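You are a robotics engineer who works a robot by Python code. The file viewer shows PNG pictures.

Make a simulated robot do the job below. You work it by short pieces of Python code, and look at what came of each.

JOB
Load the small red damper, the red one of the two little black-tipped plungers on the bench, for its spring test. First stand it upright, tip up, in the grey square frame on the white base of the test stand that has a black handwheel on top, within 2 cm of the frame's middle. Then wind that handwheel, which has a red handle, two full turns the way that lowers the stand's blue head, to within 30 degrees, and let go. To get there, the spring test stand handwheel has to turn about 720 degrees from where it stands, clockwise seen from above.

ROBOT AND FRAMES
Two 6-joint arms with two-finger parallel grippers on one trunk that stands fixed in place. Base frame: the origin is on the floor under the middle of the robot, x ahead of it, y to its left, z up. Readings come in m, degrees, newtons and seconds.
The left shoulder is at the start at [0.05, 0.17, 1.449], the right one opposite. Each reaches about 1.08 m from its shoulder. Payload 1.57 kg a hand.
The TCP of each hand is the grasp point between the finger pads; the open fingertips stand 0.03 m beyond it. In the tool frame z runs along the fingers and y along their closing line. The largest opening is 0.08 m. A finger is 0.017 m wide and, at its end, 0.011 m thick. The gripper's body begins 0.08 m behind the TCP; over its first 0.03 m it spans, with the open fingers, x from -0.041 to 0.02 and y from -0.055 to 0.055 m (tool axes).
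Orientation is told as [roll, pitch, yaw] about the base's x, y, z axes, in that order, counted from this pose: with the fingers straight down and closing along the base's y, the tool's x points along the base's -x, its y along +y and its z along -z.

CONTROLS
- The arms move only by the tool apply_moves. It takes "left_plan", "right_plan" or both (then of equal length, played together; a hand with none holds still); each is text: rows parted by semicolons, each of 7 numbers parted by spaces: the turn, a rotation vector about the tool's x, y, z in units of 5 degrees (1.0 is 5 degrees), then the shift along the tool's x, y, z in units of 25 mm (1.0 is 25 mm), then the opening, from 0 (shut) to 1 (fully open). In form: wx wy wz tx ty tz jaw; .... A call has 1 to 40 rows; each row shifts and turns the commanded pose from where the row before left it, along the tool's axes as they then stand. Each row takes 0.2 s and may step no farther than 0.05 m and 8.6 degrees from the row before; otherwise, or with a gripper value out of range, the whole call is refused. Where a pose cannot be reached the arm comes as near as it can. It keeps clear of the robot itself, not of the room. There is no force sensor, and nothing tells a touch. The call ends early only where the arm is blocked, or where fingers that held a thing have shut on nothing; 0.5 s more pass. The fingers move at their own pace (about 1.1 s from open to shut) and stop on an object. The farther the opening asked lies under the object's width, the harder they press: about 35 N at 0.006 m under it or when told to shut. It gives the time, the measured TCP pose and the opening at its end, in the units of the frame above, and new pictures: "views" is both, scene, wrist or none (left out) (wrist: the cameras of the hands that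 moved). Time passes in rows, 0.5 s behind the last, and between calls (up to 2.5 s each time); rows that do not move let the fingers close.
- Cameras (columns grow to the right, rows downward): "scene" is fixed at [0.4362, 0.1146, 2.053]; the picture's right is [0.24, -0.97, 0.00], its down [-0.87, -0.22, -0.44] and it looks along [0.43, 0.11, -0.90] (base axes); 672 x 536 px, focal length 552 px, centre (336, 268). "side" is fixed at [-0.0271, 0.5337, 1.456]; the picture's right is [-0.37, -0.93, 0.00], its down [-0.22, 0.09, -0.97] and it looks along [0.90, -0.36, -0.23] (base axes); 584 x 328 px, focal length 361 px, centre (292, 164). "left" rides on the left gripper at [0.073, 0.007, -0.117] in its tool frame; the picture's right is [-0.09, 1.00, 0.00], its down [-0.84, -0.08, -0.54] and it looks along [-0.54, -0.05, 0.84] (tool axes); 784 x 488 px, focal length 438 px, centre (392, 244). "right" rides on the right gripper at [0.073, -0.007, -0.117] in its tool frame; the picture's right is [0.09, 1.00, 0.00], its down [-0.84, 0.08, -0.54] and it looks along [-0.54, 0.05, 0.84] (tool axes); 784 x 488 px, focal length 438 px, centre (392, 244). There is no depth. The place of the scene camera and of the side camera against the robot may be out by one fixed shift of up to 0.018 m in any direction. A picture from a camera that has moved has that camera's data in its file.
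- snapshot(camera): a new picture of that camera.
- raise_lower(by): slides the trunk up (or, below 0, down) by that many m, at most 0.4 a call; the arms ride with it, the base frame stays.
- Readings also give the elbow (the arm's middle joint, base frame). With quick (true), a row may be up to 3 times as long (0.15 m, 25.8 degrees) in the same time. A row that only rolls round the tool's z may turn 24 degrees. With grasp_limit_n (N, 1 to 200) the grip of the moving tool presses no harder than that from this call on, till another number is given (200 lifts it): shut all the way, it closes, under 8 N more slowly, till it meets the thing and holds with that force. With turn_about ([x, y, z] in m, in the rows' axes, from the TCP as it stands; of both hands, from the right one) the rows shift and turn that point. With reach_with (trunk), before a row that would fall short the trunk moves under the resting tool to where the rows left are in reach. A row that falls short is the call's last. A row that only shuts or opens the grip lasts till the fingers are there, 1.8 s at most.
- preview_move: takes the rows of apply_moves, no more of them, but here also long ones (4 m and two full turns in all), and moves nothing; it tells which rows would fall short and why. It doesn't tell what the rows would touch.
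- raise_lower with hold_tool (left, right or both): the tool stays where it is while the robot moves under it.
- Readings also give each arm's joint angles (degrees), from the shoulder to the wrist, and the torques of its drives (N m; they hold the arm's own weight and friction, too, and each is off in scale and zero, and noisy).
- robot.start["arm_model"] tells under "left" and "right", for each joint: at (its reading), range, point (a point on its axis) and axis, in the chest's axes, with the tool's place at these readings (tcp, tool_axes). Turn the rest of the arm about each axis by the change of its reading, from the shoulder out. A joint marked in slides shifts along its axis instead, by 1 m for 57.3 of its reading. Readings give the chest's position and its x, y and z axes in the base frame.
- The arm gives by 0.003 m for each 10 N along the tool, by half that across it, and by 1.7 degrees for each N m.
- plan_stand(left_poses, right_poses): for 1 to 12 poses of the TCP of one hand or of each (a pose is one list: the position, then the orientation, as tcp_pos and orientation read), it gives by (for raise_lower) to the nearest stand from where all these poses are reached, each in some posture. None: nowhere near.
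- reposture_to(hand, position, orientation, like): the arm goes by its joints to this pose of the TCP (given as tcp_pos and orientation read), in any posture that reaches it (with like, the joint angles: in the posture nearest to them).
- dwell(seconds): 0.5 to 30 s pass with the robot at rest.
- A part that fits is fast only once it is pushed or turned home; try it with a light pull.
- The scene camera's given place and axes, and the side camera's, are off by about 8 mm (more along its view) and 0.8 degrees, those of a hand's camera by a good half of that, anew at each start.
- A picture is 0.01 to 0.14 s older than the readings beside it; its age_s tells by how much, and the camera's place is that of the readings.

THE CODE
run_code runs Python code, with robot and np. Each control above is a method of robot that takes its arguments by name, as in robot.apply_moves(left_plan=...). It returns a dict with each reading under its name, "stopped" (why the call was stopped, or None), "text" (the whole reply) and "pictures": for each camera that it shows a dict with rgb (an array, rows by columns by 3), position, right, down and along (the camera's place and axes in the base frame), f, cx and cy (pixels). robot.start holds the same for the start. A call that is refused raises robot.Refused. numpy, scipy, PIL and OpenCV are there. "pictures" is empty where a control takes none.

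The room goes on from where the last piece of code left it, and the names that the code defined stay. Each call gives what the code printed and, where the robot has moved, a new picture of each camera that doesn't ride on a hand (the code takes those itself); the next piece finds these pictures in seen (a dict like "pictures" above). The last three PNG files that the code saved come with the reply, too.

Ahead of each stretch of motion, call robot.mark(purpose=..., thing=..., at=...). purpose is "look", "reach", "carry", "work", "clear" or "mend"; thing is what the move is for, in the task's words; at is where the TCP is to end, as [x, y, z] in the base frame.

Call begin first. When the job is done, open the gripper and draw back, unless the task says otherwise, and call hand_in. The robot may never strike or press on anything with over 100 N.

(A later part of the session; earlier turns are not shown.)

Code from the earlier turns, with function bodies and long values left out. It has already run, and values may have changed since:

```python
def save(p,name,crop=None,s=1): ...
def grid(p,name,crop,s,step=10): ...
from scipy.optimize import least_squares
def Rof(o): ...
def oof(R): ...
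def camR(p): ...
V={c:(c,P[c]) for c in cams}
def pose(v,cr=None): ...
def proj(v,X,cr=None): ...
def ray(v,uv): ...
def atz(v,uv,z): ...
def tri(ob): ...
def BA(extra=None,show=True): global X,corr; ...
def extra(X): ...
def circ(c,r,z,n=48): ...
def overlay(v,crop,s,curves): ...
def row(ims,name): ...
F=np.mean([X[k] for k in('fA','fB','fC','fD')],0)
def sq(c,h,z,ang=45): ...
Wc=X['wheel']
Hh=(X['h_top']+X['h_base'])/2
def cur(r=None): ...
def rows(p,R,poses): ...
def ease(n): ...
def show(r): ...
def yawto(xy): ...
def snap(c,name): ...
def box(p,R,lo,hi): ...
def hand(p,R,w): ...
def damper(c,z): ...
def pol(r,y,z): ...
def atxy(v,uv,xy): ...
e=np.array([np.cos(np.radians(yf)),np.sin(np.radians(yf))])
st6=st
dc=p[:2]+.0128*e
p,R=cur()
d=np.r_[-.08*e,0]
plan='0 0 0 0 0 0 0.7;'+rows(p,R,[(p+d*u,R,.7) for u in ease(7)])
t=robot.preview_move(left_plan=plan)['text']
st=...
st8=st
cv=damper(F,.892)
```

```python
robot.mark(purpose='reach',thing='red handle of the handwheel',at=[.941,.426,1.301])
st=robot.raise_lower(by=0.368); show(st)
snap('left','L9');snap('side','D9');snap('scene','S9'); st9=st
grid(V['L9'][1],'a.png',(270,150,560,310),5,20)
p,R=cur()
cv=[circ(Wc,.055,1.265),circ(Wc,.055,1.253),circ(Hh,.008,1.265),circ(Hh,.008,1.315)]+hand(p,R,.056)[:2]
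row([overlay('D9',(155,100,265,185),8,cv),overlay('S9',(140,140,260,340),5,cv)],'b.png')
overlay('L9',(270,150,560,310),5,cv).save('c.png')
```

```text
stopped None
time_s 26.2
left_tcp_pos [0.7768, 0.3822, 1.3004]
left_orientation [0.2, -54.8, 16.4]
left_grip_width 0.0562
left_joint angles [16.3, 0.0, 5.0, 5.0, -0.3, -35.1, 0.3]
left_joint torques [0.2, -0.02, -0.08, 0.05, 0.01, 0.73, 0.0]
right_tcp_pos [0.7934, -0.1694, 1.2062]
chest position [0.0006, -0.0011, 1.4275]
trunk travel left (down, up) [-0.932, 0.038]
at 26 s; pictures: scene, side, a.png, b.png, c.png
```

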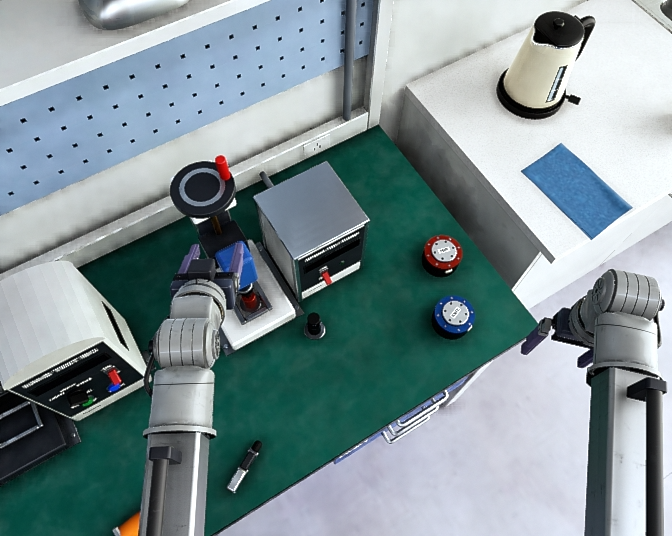

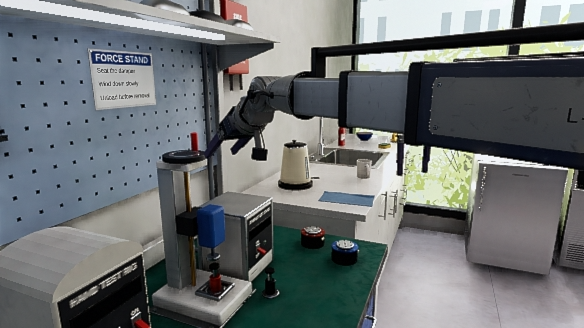

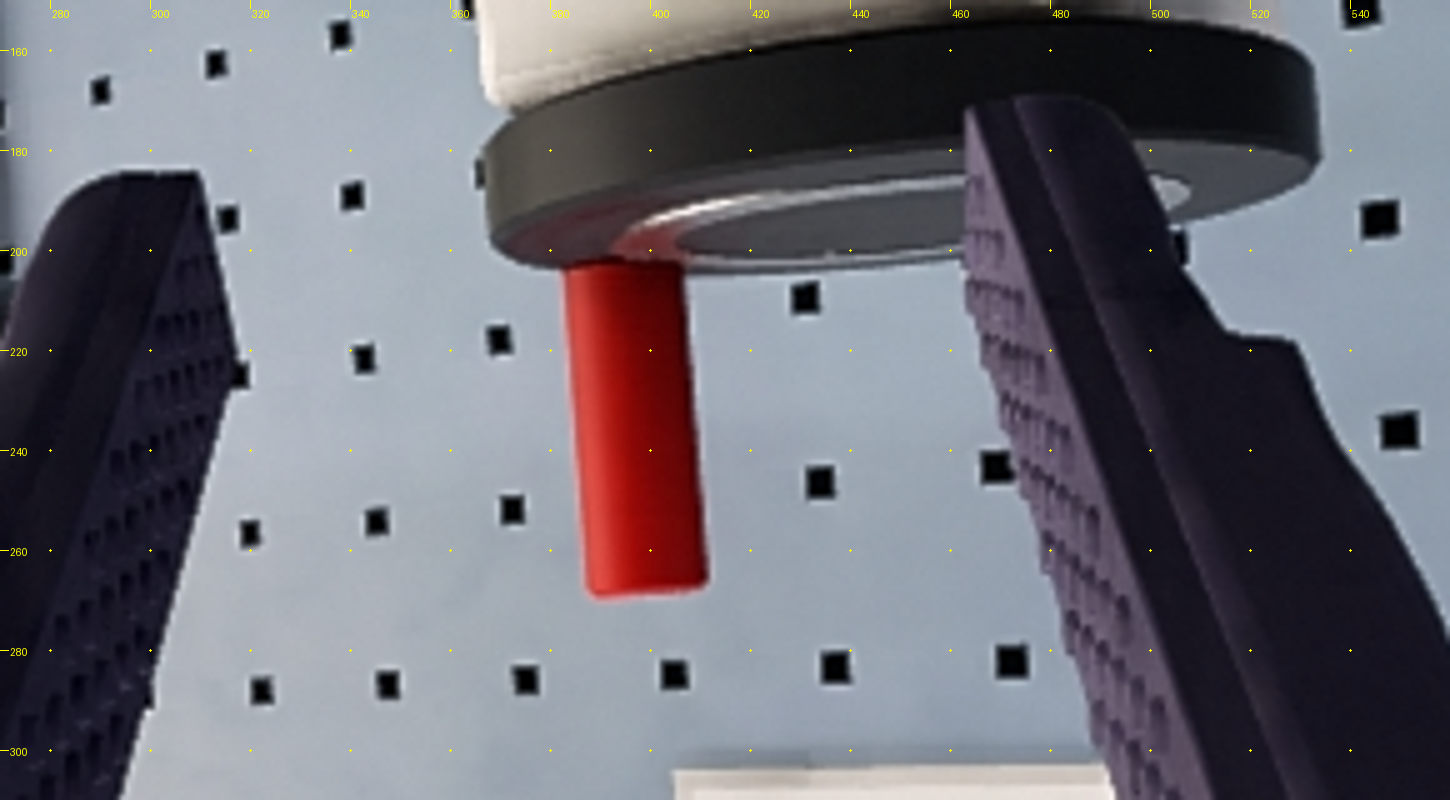

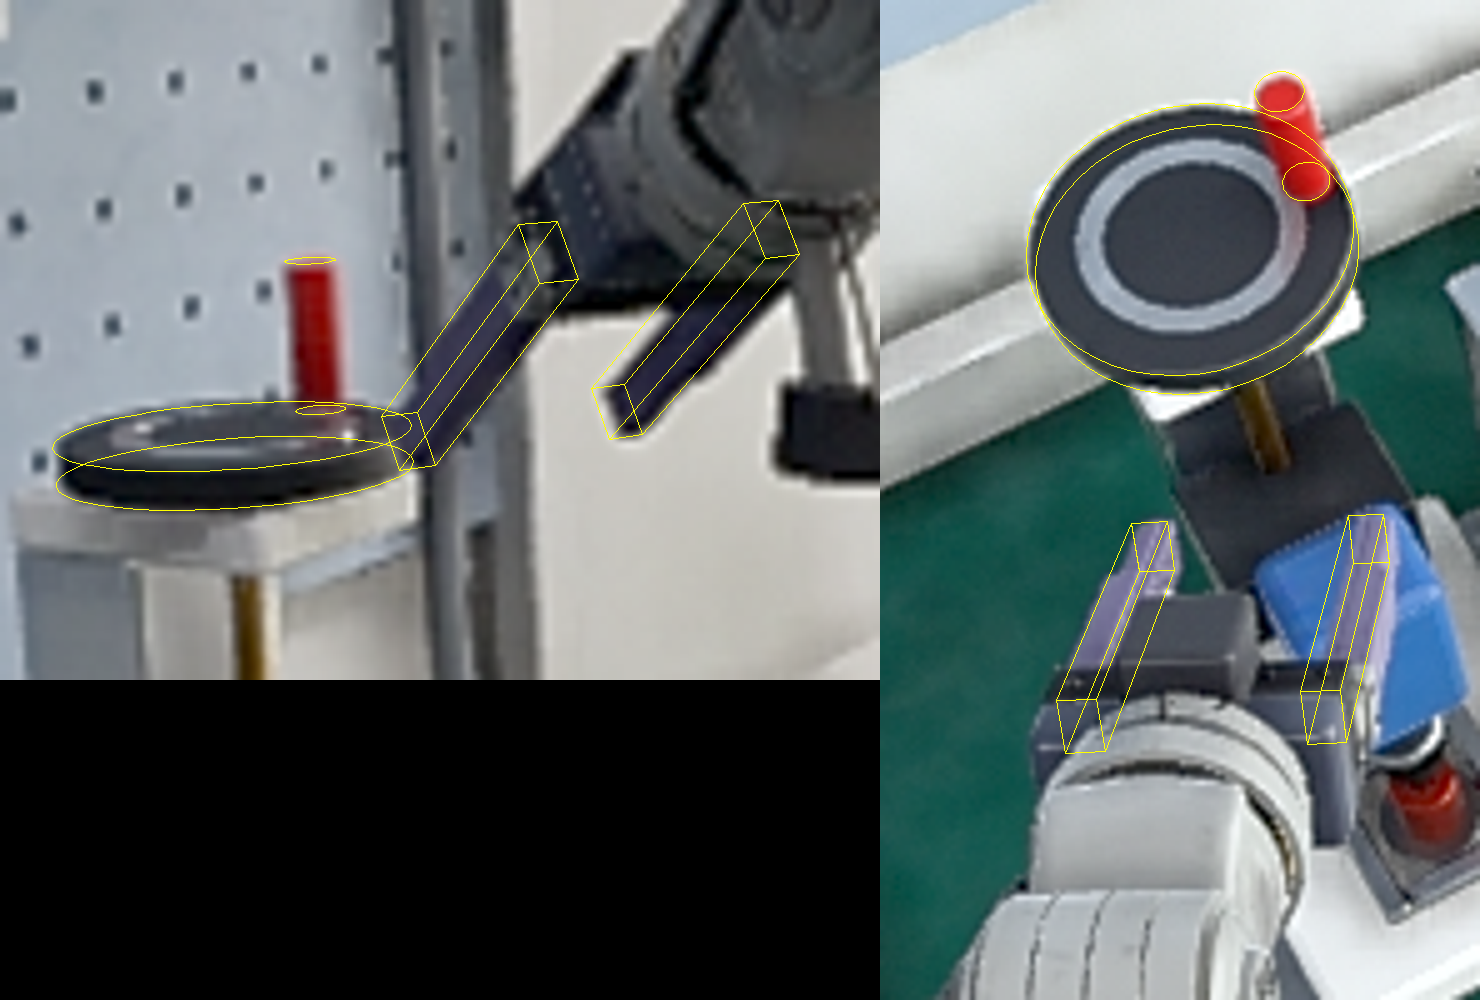

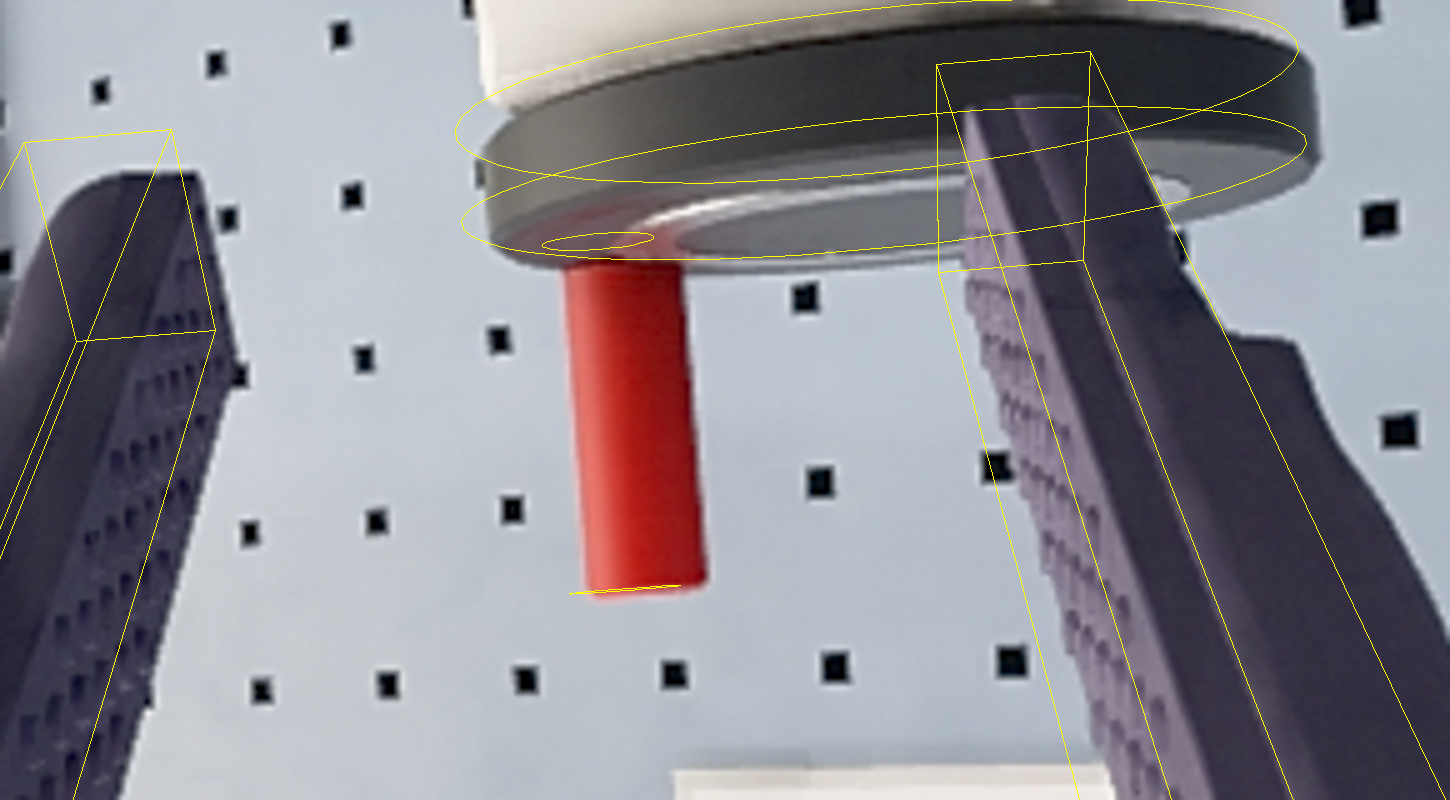

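```python
import cv2
from scipy import ndimage as ndi
im=np.mean([np.asarray(V[k][1]['rgb']).astype(float) for k in('scene','S1','S2','S3','S4','S5','S6','S8','S9')],0)
g=im[...,2]; pts=[]
for a in np.radians(np.arange(0,360,6)):
    if np.cos(a-np.radians(-50))>.8: continue
    rr=np.linspace(.022,.045,80); Q=np.stack([Wc[0]+rr*np.cos(a),Wc[1]+rr*np.sin(a),np.full(80,1.2655)],1)
    uv=proj('scene',Q); v=ndi.map_coordinates(g,[uv[:,1]-.5,uv[:,0]-.5],order=1); w=np.clip(v-(v.max()+v.min())/2,0,None)
    pts.append((Q*w[:,None]).sum(0)/w.sum())
pts=np.array(pts); s=least_squares(lambda x:np.hypot(pts[:,0]-x[0],pts[:,1]-x[1])-x[2],[*Wc[:2],.033]); print('ring',s.x,np.std(s.fun))
C=s.x[:2]
print(atz('scene',(220.5,159.3),1.3135),atz('scene',(225.2,176.5),1.2655))
H=(atz('scene',(220.5,159.3),1.3135)+atz('scene',(225.2,176.5),1.2655))[:2]/2
print(H,np.linalg.norm(H-C),np.degrees(np.arctan2(*(H-C)[::-1])))
p,R=cur(); q=np.r_[H-.004*e+[0,.0005],p[2]]; print(q)
plan=rows(p,R,[(p+(q-p)*u,R,.7) for u in ease(10)]); t=robot.preview_move(left_plan=plan)['text'];print(t)
if t.startswith('every'):
    st=robot.apply_moves(left_plan=plan); show(st)
snap('left','L10');snap('side','D10');snap('scene','S10'); st10=st
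grid(V['L10'][1],'a.png',(230,0,784,330),2.8,20)
p,R=cur()
cv=[circ(C,.054,1.2655),circ(H,.0085,1.2655),circ(H,.0085,1.3135)]+hand(p,R,.056)[:2]
row([overlay('D10',(145,90,245,175),8,cv),overlay('S10',(160,130,260,230),7,cv)],'b.png')
```

```text
ring [0.9145 0.4577 0.0343] 0.00022648774787927477
[0.9441 0.4264 1.3135] [0.9441 0.4271 1.2655]
[0.9441 0.4268] 0.04282291108541038 -46.27319082992773
[0.9403 0.4262 1.3004]
every row is in reach
stopped None
time_s 28.5
left_tcp_pos [0.874, 0.4075, 1.2987]
left_orientation [0.1, -54.6, 16.3]
left_grip_width 0.0562
left_joint angles [16.0, 0.0, 7.9, 7.9, -0.7, -35.4, 0.7]
left_joint torques [0.0, -0.03, -0.05, 0.05, -0.01, 0.86, 0.0]
right_tcp_pos [0.7936, -0.1694, 1.206]
chest position [0.0008, -0.001, 1.4274]
trunk travel left (down, up) [-0.932, 0.038]
at 29 s; pictures: scene, side, a.png, b.png
```

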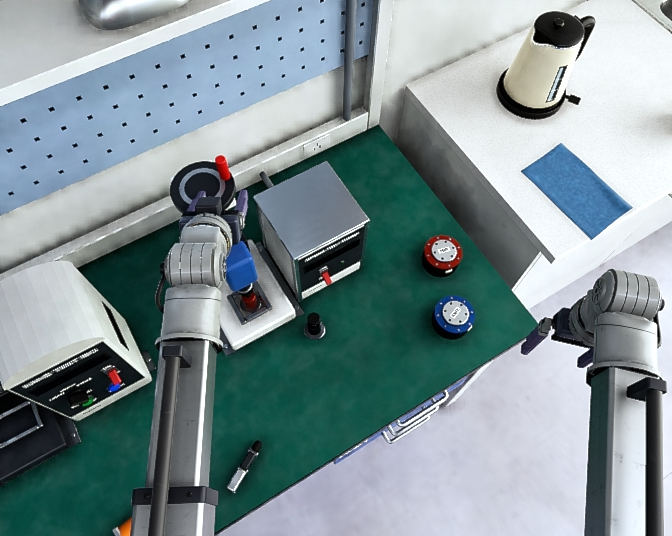

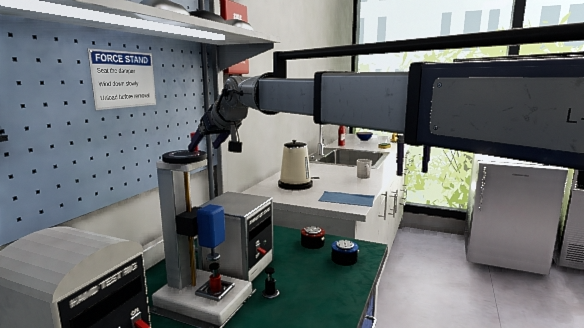

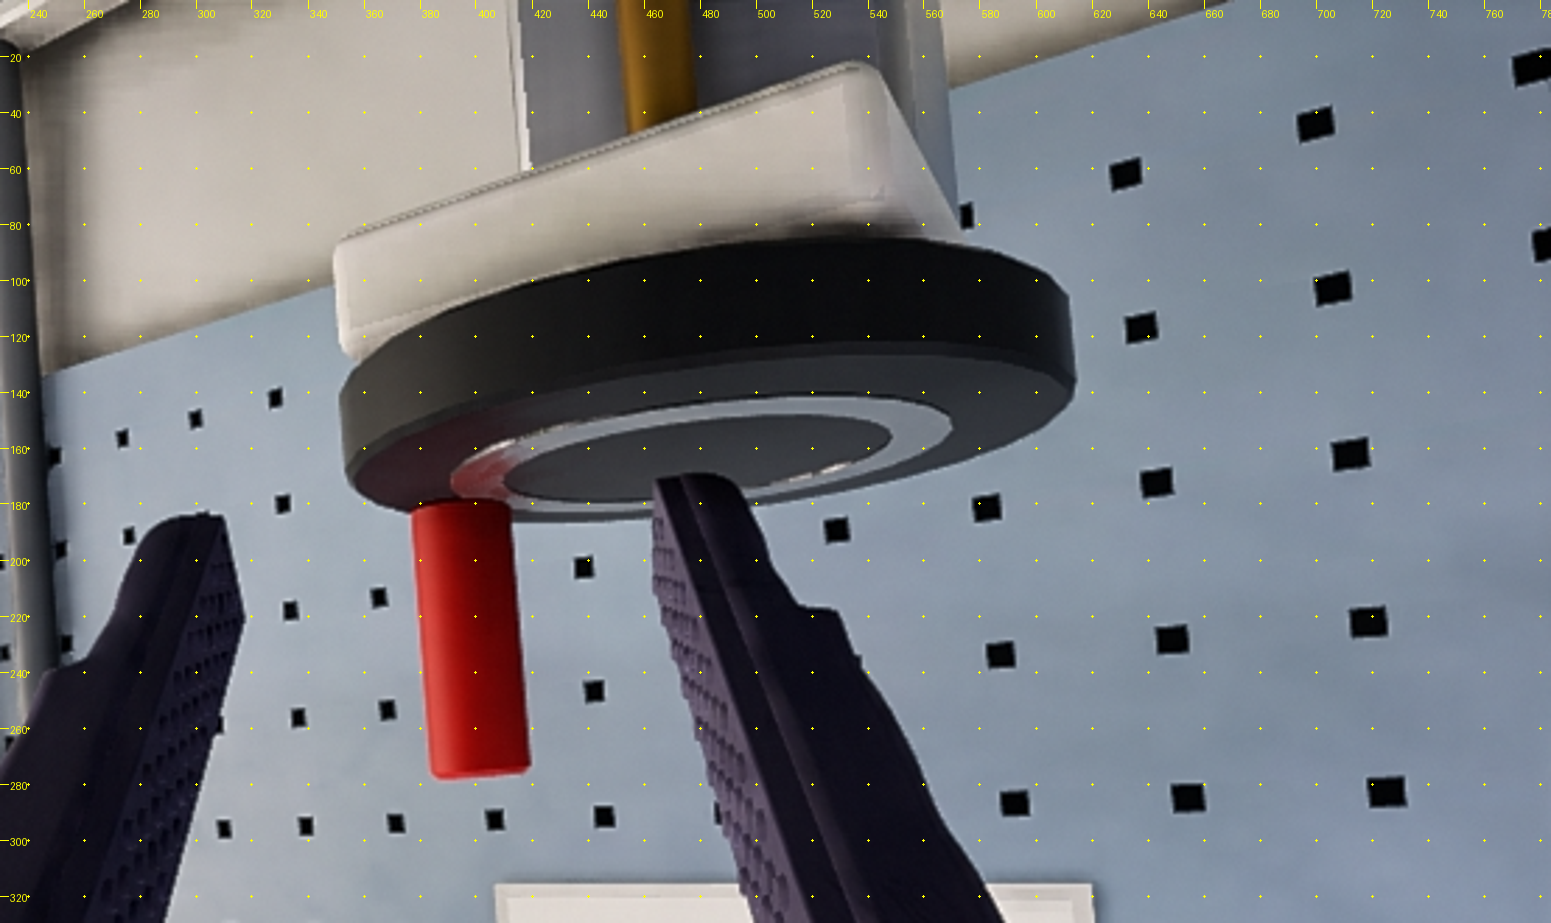

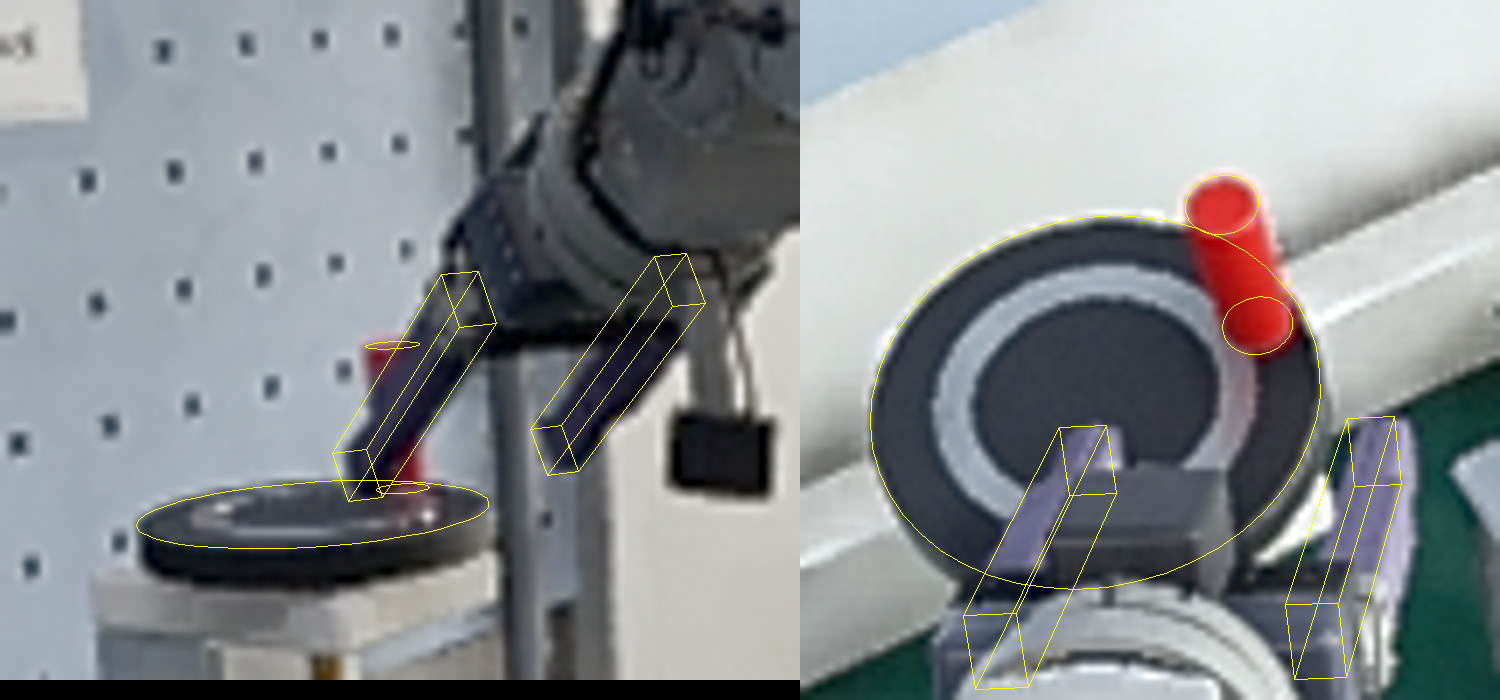

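```python
print(st['text'])
print(plan)
print('----');print(st8['text']);print('----');print(st6['text'])
```

```text
time_s: 28.5
left_tcp_pos: [0.874, 0.4075, 1.2987]
left_orientation: [0.1, -54.6, 16.3]
left_grip_width: 0.0562
left_joint angles: [16.0, 0.0, 7.9, 7.9, -0.7, -35.4, 0.7]
left_joint torques: [0.0, -0.03, -0.05, 0.05, -0.01, 0.86, 0.0]
left_elbow: [0.6049, 0.3302, 1.4247]
left hand out of reach, approached as far as the arm can: row 6 (row 6: the arm can't take that pose from this posture; short by 0.009 m and 0.0 degrees)
right_tcp_pos: [0.7936, -0.1694, 1.206]
right_orientation: [0.0, 0.0, 0.0]
right_grip_width: 0.0801
right_joint angles: [0.0, 0.0, 8.5, 11.1, 0.0, -90.1, 0.0]
right_joint torques: [-0.16, 0.04, 0.15, -0.09, 0.01, -0.02, 0.0]
right_elbow: [0.6933, -0.1694, 1.4257]
left joints allow a turn about the tool's z of: [170.0, -170.0]
trunk travel left (down, up): [-0.932, 0.038]
chest position: [0.0008, -0.001, 1.4274]
chest axes: [[1.0, 0.0, -0.0008], [0.0, 1.0, -0.0003], [0.0008, 0.0003, 1.0]]
0.00000 0.00000 0.00000 -0.09549 -0.00437 0.13535 0.70000;0.00000 0.00000 0.00000 -0.27713 -0.01267 0.39281 0.70000;0.00000 0.00000 0.00000 -0.43164 -0.01974 0.61182 0.70000;0.00000 0.00000 0.00000 -0.54389 -0.02487 0.77093 0.70000;0.00000 0.00000 0.00000 -0.60291 -0.02757 0.85459 0.70000;0.00000 0.00000 0.00000 -0.60291 -0.02757 0.85459 0.70000;0.00000 0.00000 0.00000 -0.54389 -0.02487 0.77093 0.70000;0.00000 0.00000 0.00000 -0.43164 -0.01974 0.61182 0.70000;0.00000 0.00000 0.00000 -0.27713 -0.01267 0.39281 0.70000;0.00000 0.00000 0.00000 -0.09549 -0.00437 0.13535 0.70000
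----
time_s: 21.4
left_tcp_pos: [0.776, 0.3815, 0.9316]
left_orientation: [0.2, -54.8, 16.4]
left_grip_width: 0.0562
left_joint angles: [16.2, 0.0, 5.0, 5.0, -0.4, -35.1, 0.3]
left_joint torques: [-0.23, -0.02, 0.31, 0.41, -0.01, 0.78, 0.0]
left_elbow: [0.5062, 0.3016, 1.059]
right_tcp_pos: [0.7922, -0.1702, 0.8378]
right_orientation: [0.0, 0.0, 0.0]
right_grip_width: 0.0801
right_joint angles: [0.0, 0.0, 8.5, 11.1, 0.0, -90.1, 0.0]
right_joint torques: [0.05, 0.04, 0.19, 0.07, 0.04, -0.03, 0.0]
right_elbow: [0.6949, -0.1676, 1.0579]
left joints allow a turn about the tool's z of: [170.0, -170.0]
trunk travel left (down, up): [-0.564, 0.406]
chest position: [0.0009, 0.0006, 1.058]
chest axes: [[1.0, 0.0, -0.0007], [0.0, 1.0, -0.0002], [0.0007, 0.0002, 1.0]]
----
time_s: 17.4
left_tcp_pos: [0.8556, 0.4057, 0.9496]
left_orientation: [0.1, -54.9, 16.4]
left_grip_width: 0.0288
left_joint angles: [16.3, 0.0, 7.4, 7.4, -0.3, -35.0, 0.3]
left_joint torques: [0.03, -0.01, -0.21, -0.05, -0.01, 1.14, -0.01]
left_elbow: [0.5839, 0.327, 1.0777]
right_tcp_pos: [0.7936, -0.1699, 0.8545]
right_orientation: [0.0, 0.0, 0.0]
right_grip_width: 0.0801
right_joint angles: [0.0, 0.0, 8.5, 11.1, 0.0, -90.1, 0.0]
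right_joint torques: [-0.09, 0.02, -0.07, -0.08, 0.0, -0.03, -0.01]
right_elbow: [0.6912, -0.1678, 1.0792]
left joints allow a turn about the tool's z of: [0.0, 0.0]
trunk travel left (down, up): [-0.581, 0.389]
chest position: [-0.0001, -0.0001, 1.0762]
chest axes: [[1.0, 0.0, -0.001], [0.0, 1.0, -0.0003], [0.001, 0.0003, 1.0]]
at 29 s; pictures: none, as the robot has not moved
```

```python
import re
p,R=cur()
def pv(d):
    t=robot.preview_move(left_plan=rows(p,R,[(p+np.array(d),R,.7)]))['text']
    m=re.search(r'short by ([\d.]+) m and ([\d.]+)',t); return m.groups() if m else 'ok'
for dxy in ([0,0],[.067,.019],[.2,.06],[-.2,-.06],[-.06,.2],[.06,-.2]):
    print(dxy,[(dz,pv([*dxy,dz/1000])) for dz in(-6,-4,-2,0,2,4,6)])
```

```text
[0, 0] [(-6, ('0.003', '0.0')), (-4, 'ok'), (-2, 'ok'), (0, 'ok'), (2, ('0.004', '0.0')), (4, ('0.006', '0.0')), (6, ('0.008', '0.0'))]
[0.067, 0.019] [(-6, 'ok'), (-4, 'ok'), (-2, 'ok'), (0, ('0.012', '0.0')), (2, ('0.047', '0.0')), (4, ('0.059', '0.0')), (6, ('0.059', '0.0'))]
[0.2, 0.06] [(-6, ('0.022', '0.0')), (-4, ('0.018', '0.0')), (-2, ('0.017', '0.0')), (0, ('0.147', '0.0')), (2, ('0.168', '0.0')), (4, ('0.178', '0.0')), (6, ('0.178', '0.0'))]
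[-0.2, -0.06] [(-6, ('0.01', '0.0')), (-4, 'ok'), (-2, 'ok'), (0, ('0.146', '0.0')), (2, ('0.166', '0.0')), (4, ('0.177', '0.0')), (6, ('0.178', '0.0'))]
[-0.06, 0.2] [(-6, ('0.01', '0.0')), (-4, 'ok'), (-2, 'ok'), (0, ('0.146', '0.0')), (2, ('0.168', '0.0')), (4, ('0.178', '0.0')), (6, ('0.178', '0.0'))]
[0.06, -0.2] [(-6, 'ok'), (-4, 'ok'), (-2, 'ok'), (0, ('0.156', '0.0')), (2, ('0.167', '0.0')), (4, ('0.177', '0.0')), (6, ('0.178', '0.0'))]
at 29 s; pictures: scene, side
```

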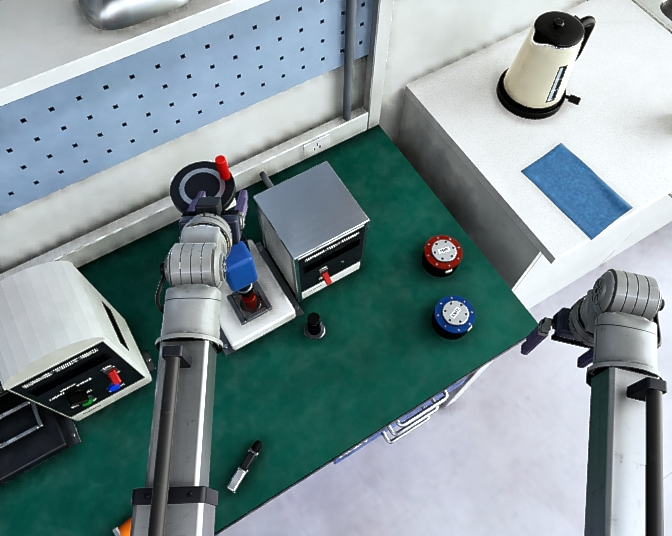

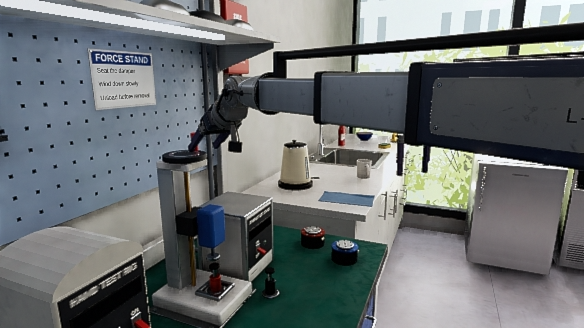

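```python
def window(dxy,mid):
    out=[]
    for sgn in(-1,1):
        a,b=mid,mid+sgn*.006
        for _ in range(6):
            m=(a+b)/2
            if pv([*dxy,m])=='ok': a=m
            else: b=m
        out.append(a)
    return np.array(out)
n=np.array([-e[1],e[0]])
for dxy in (.1*e,-.1*e,.1*n,-.1*n): w=window(dxy,-.0028); print(dxy,w,w.mean())
```

```text
[0.096  0.0282] [-0.0066 -0.0006] -0.0035968750000000002
[-0.096  -0.0282] [-0.0066 -0.0005] -0.0035968750000000002
[-0.0282  0.096 ] [-0.0066 -0.0005] -0.003503125
[ 0.0282 -0.096 ] [-0.0067 -0.0006] -0.0036906250000000003
at 29 s; pictures: scene, side
```

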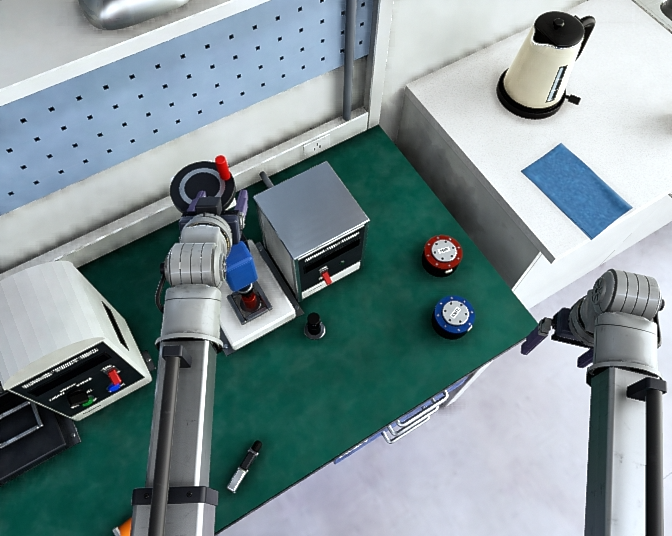

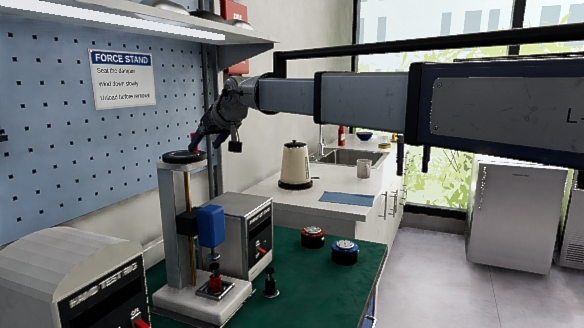

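```python
off=np.array([-.0003,.002]); Hr=H+off; Cr=C+off
p,R=cur(); q=np.r_[Hr-.004*e,p[2]]; dz=np.array([0,0,-.0036])
plan=rows(p,R,[(p+(q-p)*u+dz,R,.7) for u in ease(6)]); t=robot.preview_move(left_plan=plan)['text'];print(t,q)
robot.mark(purpose='reach',thing='red handle of the handwheel',at=q.tolist())
if t.startswith('every'):
    st=robot.apply_moves(left_plan=plan); print(st['text'])
snap('left','L11');snap('side','D11');snap('scene','S11'); st11=st
grid(V['L11'][1],'a.png',(230,0,784,330),2.8,20)
p,R=cur()
cv=[circ(C,.054,1.2655),circ(H,.0085,1.2655),circ(H,.0085,1.3135)]+hand(p,R,.056)[:2]
row([overlay('D11',(145,90,245,175),8,cv),overlay('S11',(160,130,260,230),7,cv)],'b.png')
print([(dz,pv([*(.1*n),dz/1000])) for dz in range(-8,7)])
```

```text
every row is in reach [0.94   0.4277 1.2987]
time_s: 30.5
left_tcp_pos: [0.9419, 0.4305, 1.2988]
left_orientation: [0.1, -54.6, 16.3]
left_grip_width: 0.0562
left_joint angles: [16.2, 0.0, 10.0, 10.0, -0.4, -35.4, 0.4]
left_joint torques: [-0.41, -0.01, -0.06, 0.06, -0.02, 0.79, 0.01]
left_elbow: [0.6721, 0.3485, 1.4263]
right_tcp_pos: [0.7937, -0.1693, 1.2059]
right_orientation: [0.0, 0.0, 0.0]
right_grip_width: 0.0801
right_joint angles: [0.0, 0.0, 8.5, 11.1, 0.0, -90.1, 0.0]
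right_joint torques: [-0.08, 0.03, 0.11, 0.11, 0.01, -0.02, -0.01]
right_elbow: [0.6933, -0.1694, 1.4257]
left joints allow a turn about the tool's z of: [170.0, -170.0]
trunk travel left (down, up): [-0.932, 0.038]
chest position: [0.0009, -0.001, 1.4274]
chest axes: [[1.0, 0.0, -0.0009], [0.0, 1.0, -0.0003], [0.0009, 0.0003, 1.0]]
[(-8, ('0.034', '0.0')), (-7, ('0.034', '0.0')), (-6, ('0.023', '0.0')), (-5, ('0.012', '0.0')), (-4, 'ok'), (-3, 'ok'), (-2, 'ok'), (-1, 'ok'), (0, 'ok'), (1, 'ok'), (2, ('0.045', '0.0')), (3, ('0.067', '0.0')), (4, ('0.067', '0.0')), (5, ('0.078', '0.0')), (6, ('0.078', '0.0'))]
at 31 s; pictures: scene, side, a.png, b.png
```

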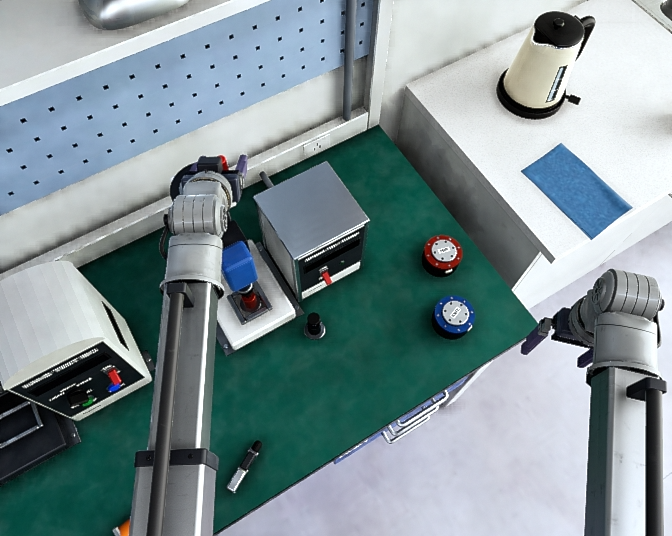

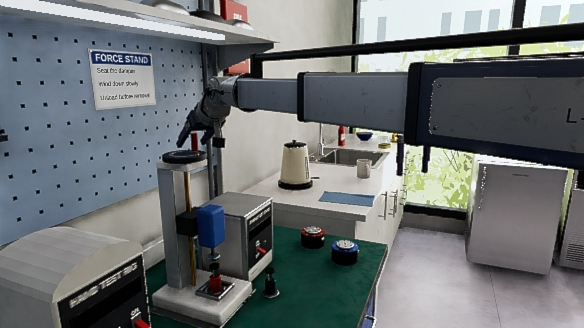

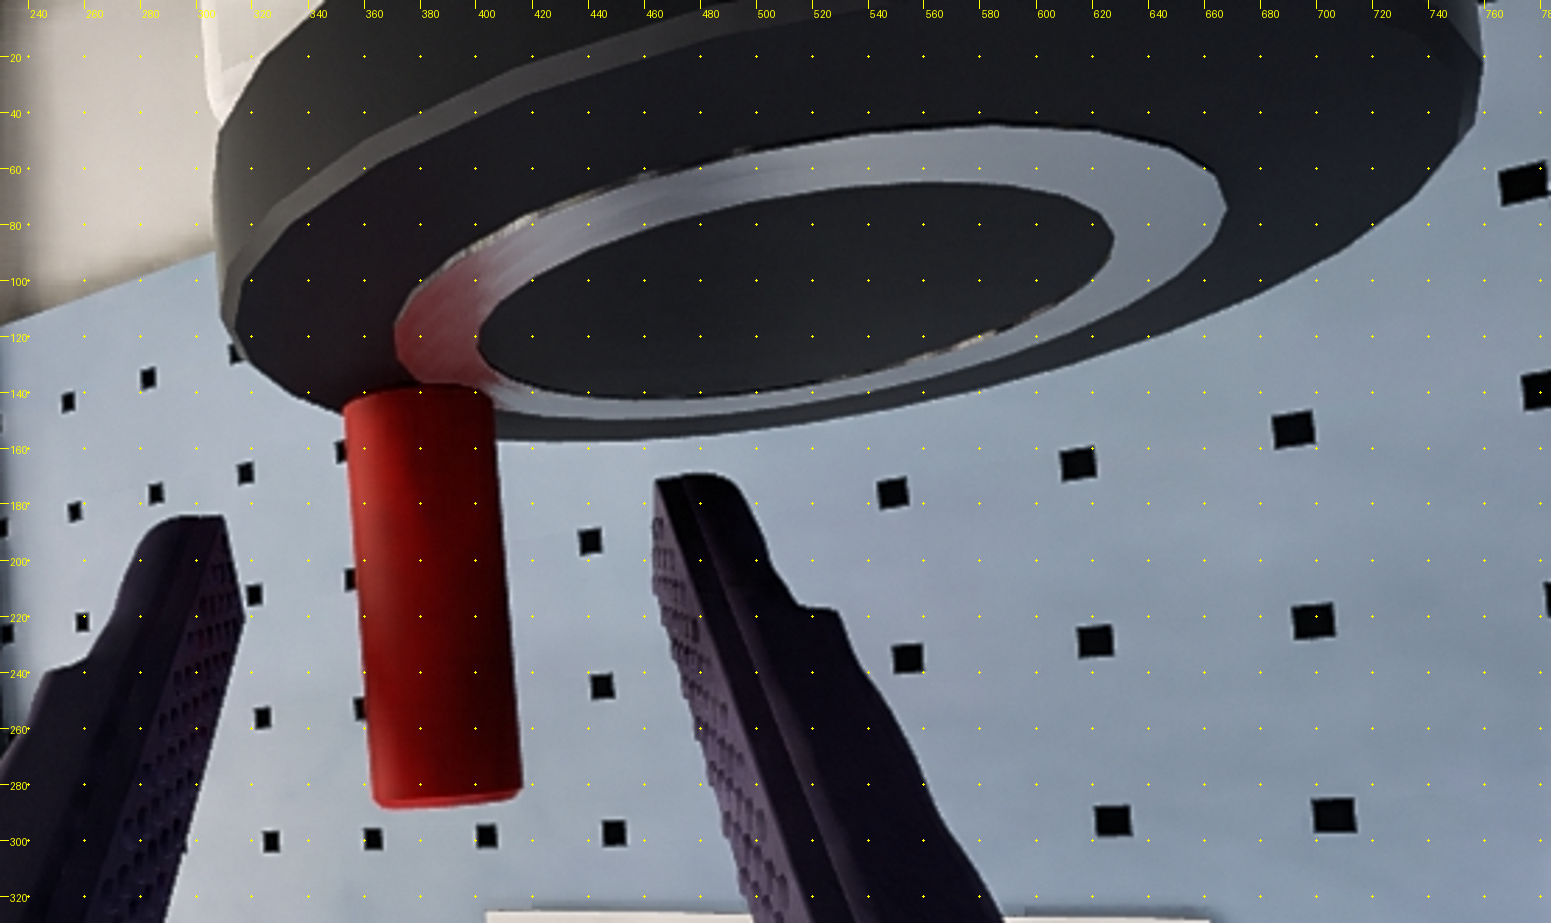

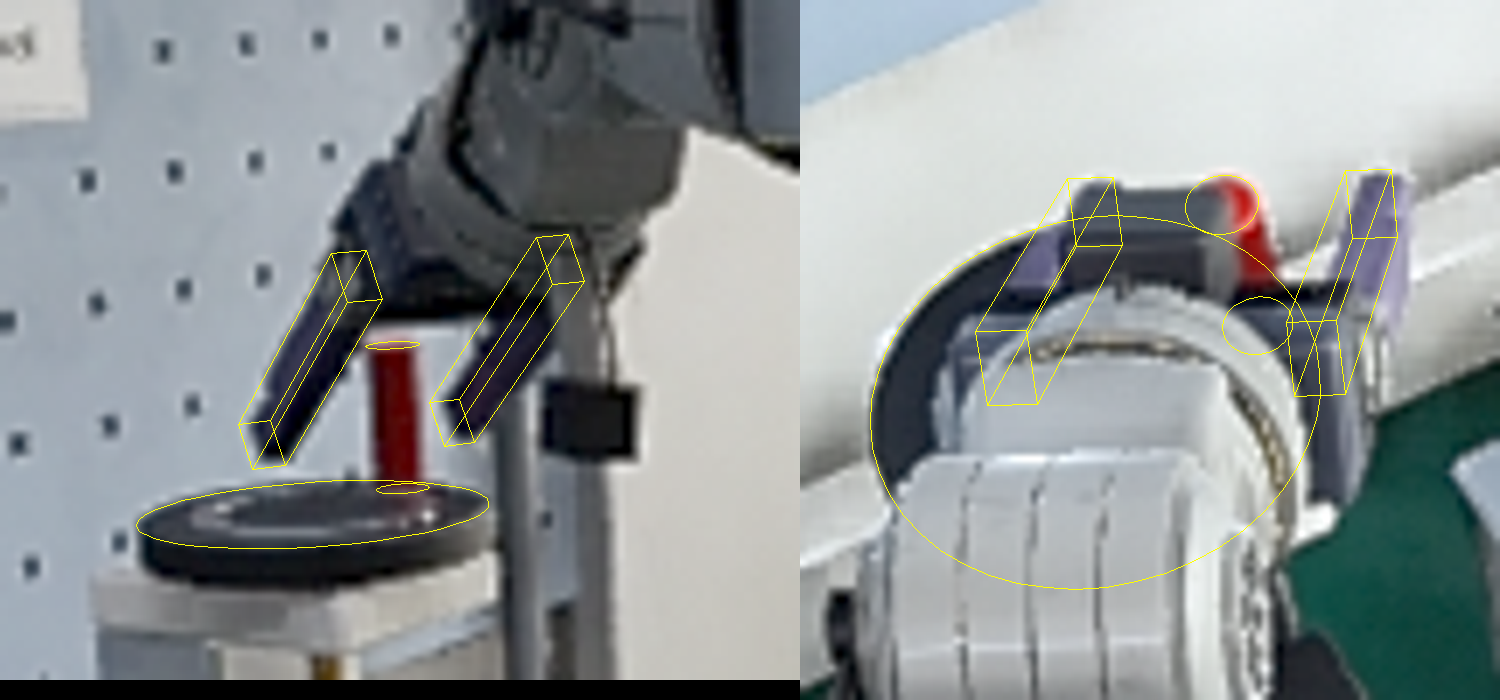

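```python
f=lambda x,y:(230+x/2.8,y/2.8)
inner=[f(477,345),f(500,305),f(560,266),f(650,230),f(760,200),f(900,182),f(1010,185),f(1080,203),f(1114,238),f(1085,285),f(1000,329),f(900,362),f(780,388),f(650,399),f(550,394),f(495,372)]
o,_,_=pose('L11');print(o)
for z in (1.264,1.266,1.268):
    Q=np.array([atz('L11',uv,z) for uv in inner]); s=least_squares(lambda x:np.hypot(Q[:,0]-x[0],Q[:,1]-x[1])-x[2],[*C,.03])
    hb=atz('L11',f(420,383),z-.0005); u_=(hb-o)[:2]/np.linalg.norm((hb-o)[:2]); hb=hb[:2]+.0085*u_
    print(z,s.x,np.std(s.fun),hb,np.linalg.norm(hb-s.x[:2]),np.degrees(np.arctan2(*(hb-s.x[:2])[::-1])),np.linalg.norm(hb-o[:2]))
st=robot.apply_moves(left_plan='0 0 0 0 0 0 0',grasp_limit_n=15); print(st['text'])
snap('left','L12');snap('side','D12');snap('scene','S12'); st12=st
grid(V['L12'][1],'a.png',(0,0,784,400),2,20)
```

```text
[0.8063 0.4001 1.3078]
1.264 [0.9278 0.4693 0.0327] 0.0006416777665799619 [0.9621 0.4366] 0.047451329384981866 -43.6521754473422 0.16004052302682728
1.266 [0.9222 0.4662 0.0312] 0.0006123465967516716 [0.9554 0.435 ] 0.04553951099901507 -43.16065955517085 0.15319185045170242
1.268 [0.9166 0.463  0.0297] 0.0005830154269241762 [0.9488 0.4335] 0.04363133740084294 -42.6261084715565 0.14634317787657744
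time_s: 33.5
left_tcp_pos: [0.9414, 0.4289, 1.2983]
left_orientation: [0.1, -54.7, 16.4]
left_grip_width: 0.0177
left_joint angles: [16.2, 0.0, 10.0, 10.0, -0.3, -35.3, 0.4]
left_joint torques: [0.15, -0.01, 0.65, 0.81, -0.07, 0.97, 0.0]
left_elbow: [0.6707, 0.3487, 1.4272]
right_tcp_pos: [0.7937, -0.1694, 1.2059]
right_orientation: [0.0, 0.0, 0.0]
right_grip_width: 0.0801
right_joint angles: [0.0, 0.0, 8.5, 11.1, 0.0, -90.1, 0.0]
right_joint torques: [-0.04, 0.04, 0.11, 0.09, 0.01, -0.03, 0.0]
right_elbow: [0.6933, -0.1694, 1.4257]
left joints allow a turn about the tool's z of: [170.0, -170.0]
trunk travel left (down, up): [-0.932, 0.038]
chest position: [0.0009, -0.001, 1.4274]
chest axes: [[1.0, 0.0, -0.0009], [0.0, 1.0, -0.0003], [0.0009, 0.0003, 1.0]]
at 33 s; pictures: scene, side, a.png
```

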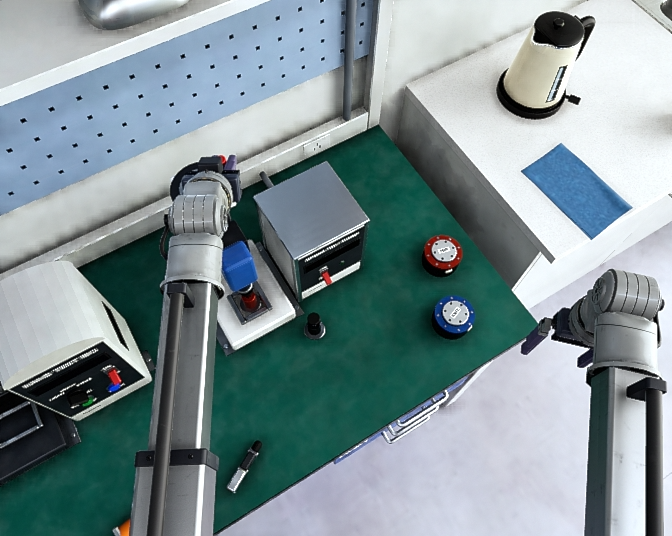

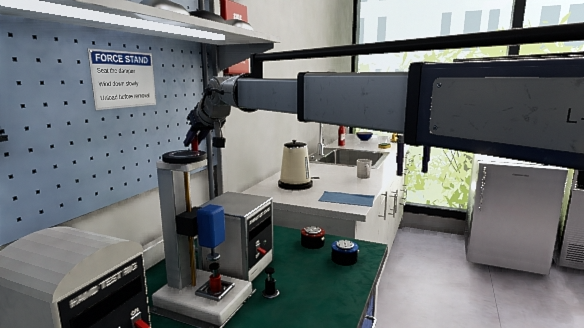

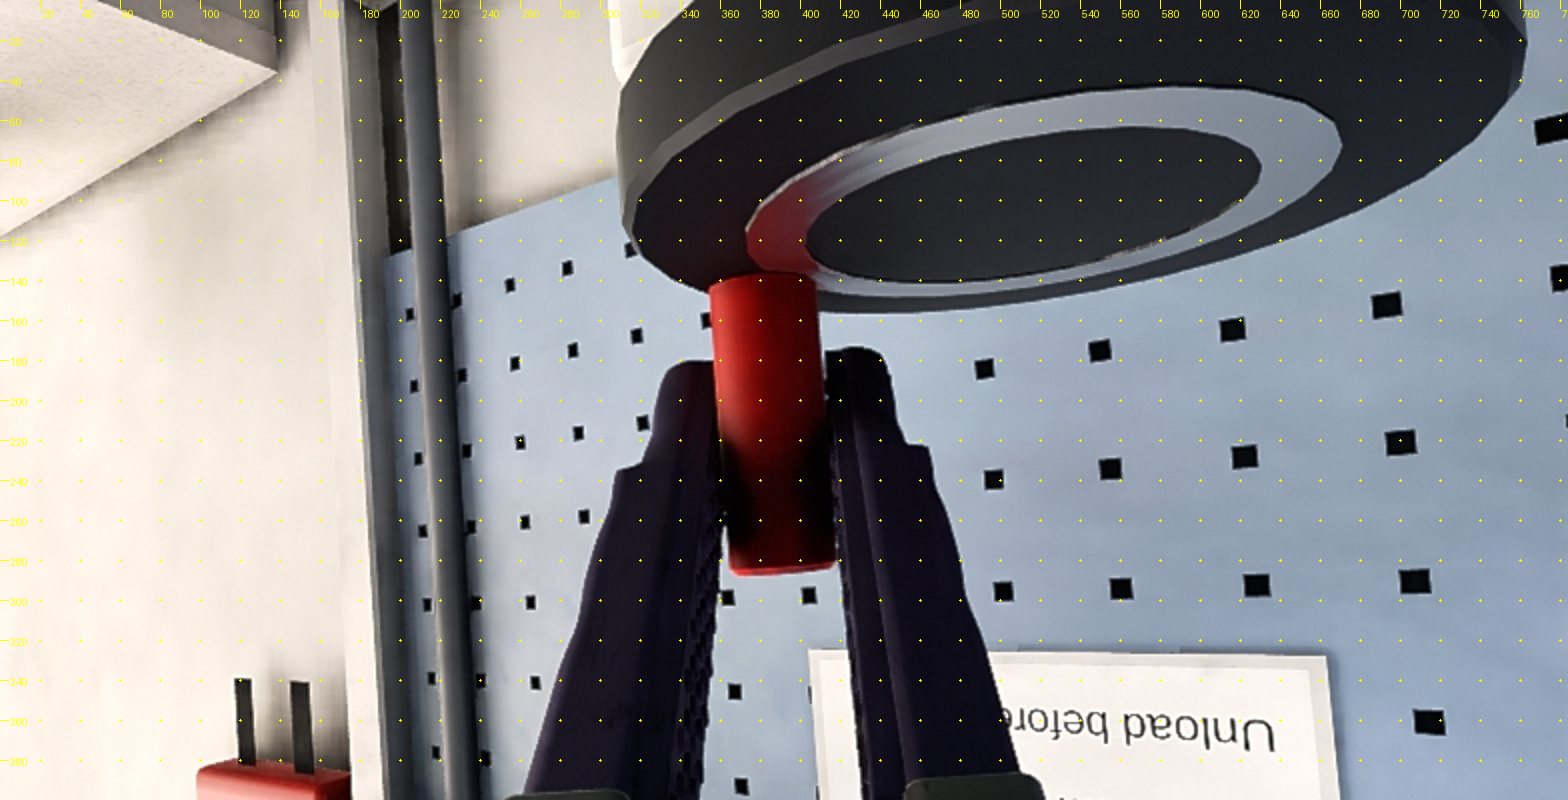

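```python
def pv(d):
    t=robot.preview_move(left_plan=rows(p,R,[(p+np.array(d),R,0)]))['text']
    m=re.search(r'short by ([\d.]+) m and ([\d.]+)',t); return m.groups() if m else 'ok'
def plane():
    ok=[z/1000 for z in np.arange(-8,8,.5) if pv([*(.05*n),z/1000])=='ok']; return (ok[0]+ok[-1])/2
def trap(n,k=3):
    v=np.minimum(1,np.minimum(np.arange(n)+.7,n-np.arange(n)-.3)/k); return np.cumsum(v)/v.sum()
RC=.043; A0=-45.
def on(a): return RC*np.array([np.cos(np.radians(a)),np.sin(np.radians(a)),0])
p,R=cur(); pG=p.copy(); dz=plane(); print(dz)
poses=[(p-on(A0)+on(A0-180*u)+[0,0,dz],R,0) for u in trap(17)]
plan=rows(p,R,poses); t=robot.preview_move(left_plan=plan)['text'];print(t,poses[-1][0])
robot.mark(purpose='work',thing='handwheel with the red handle',at=poses[-1][0].tolist())
if t.startswith('every'):
    st=robot.apply_moves(left_plan=plan); print(st['text'])
snap('left','L13');snap('side','D13');snap('scene','S13'); st13=st
grid(V['L13'][1],'a.png',(0,0,784,400),2,20)
row([overlay('D12',(145,100,265,315),4.5,[]),overlay('D13',(145,100,265,315),4.5,[])],'b.png')
```

```text
-0.002
every row is in reach [0.8806 0.4897 1.2963]
time_s: 37.0
left_tcp_pos: [0.8807, 0.4868, 1.2978]
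left_orientation: [-0.1, -54.5, 16.1]
left_grip_width: 0.0172
left_joint angles: [22.2, 0.0, 8.9, 8.9, 8.4, -35.8, -10.4]
left_joint torques: [3.78, -0.03, 5.05, 5.22, -0.37, 1.27, 0.06]
left_elbow: [0.612, 0.3971, 1.4268]
right_tcp_pos: [0.7919, -0.17, 1.206]
right_orientation: [0.0, 0.0, 0.0]
right_grip_width: 0.0801
right_joint angles: [0.0, 0.0, 8.5, 11.1, 0.0, -90.1, 0.0]
right_joint torques: [-0.21, 0.05, 0.02, 0.08, 0.0, -0.03, 0.0]
right_elbow: [0.692, -0.1705, 1.4262]
left joints allow a turn about the tool's z of: [160.0, -180.0]
trunk travel left (down, up): [-0.932, 0.038]
chest position: [0.0003, -0.0016, 1.4275]
chest axes: [[1.0, 0.0, -0.0005], [0.0, 1.0, 0.0002], [0.0005, -0.0002, 1.0]]
at 37 s; pictures: scene, side, a.png, b.png
```

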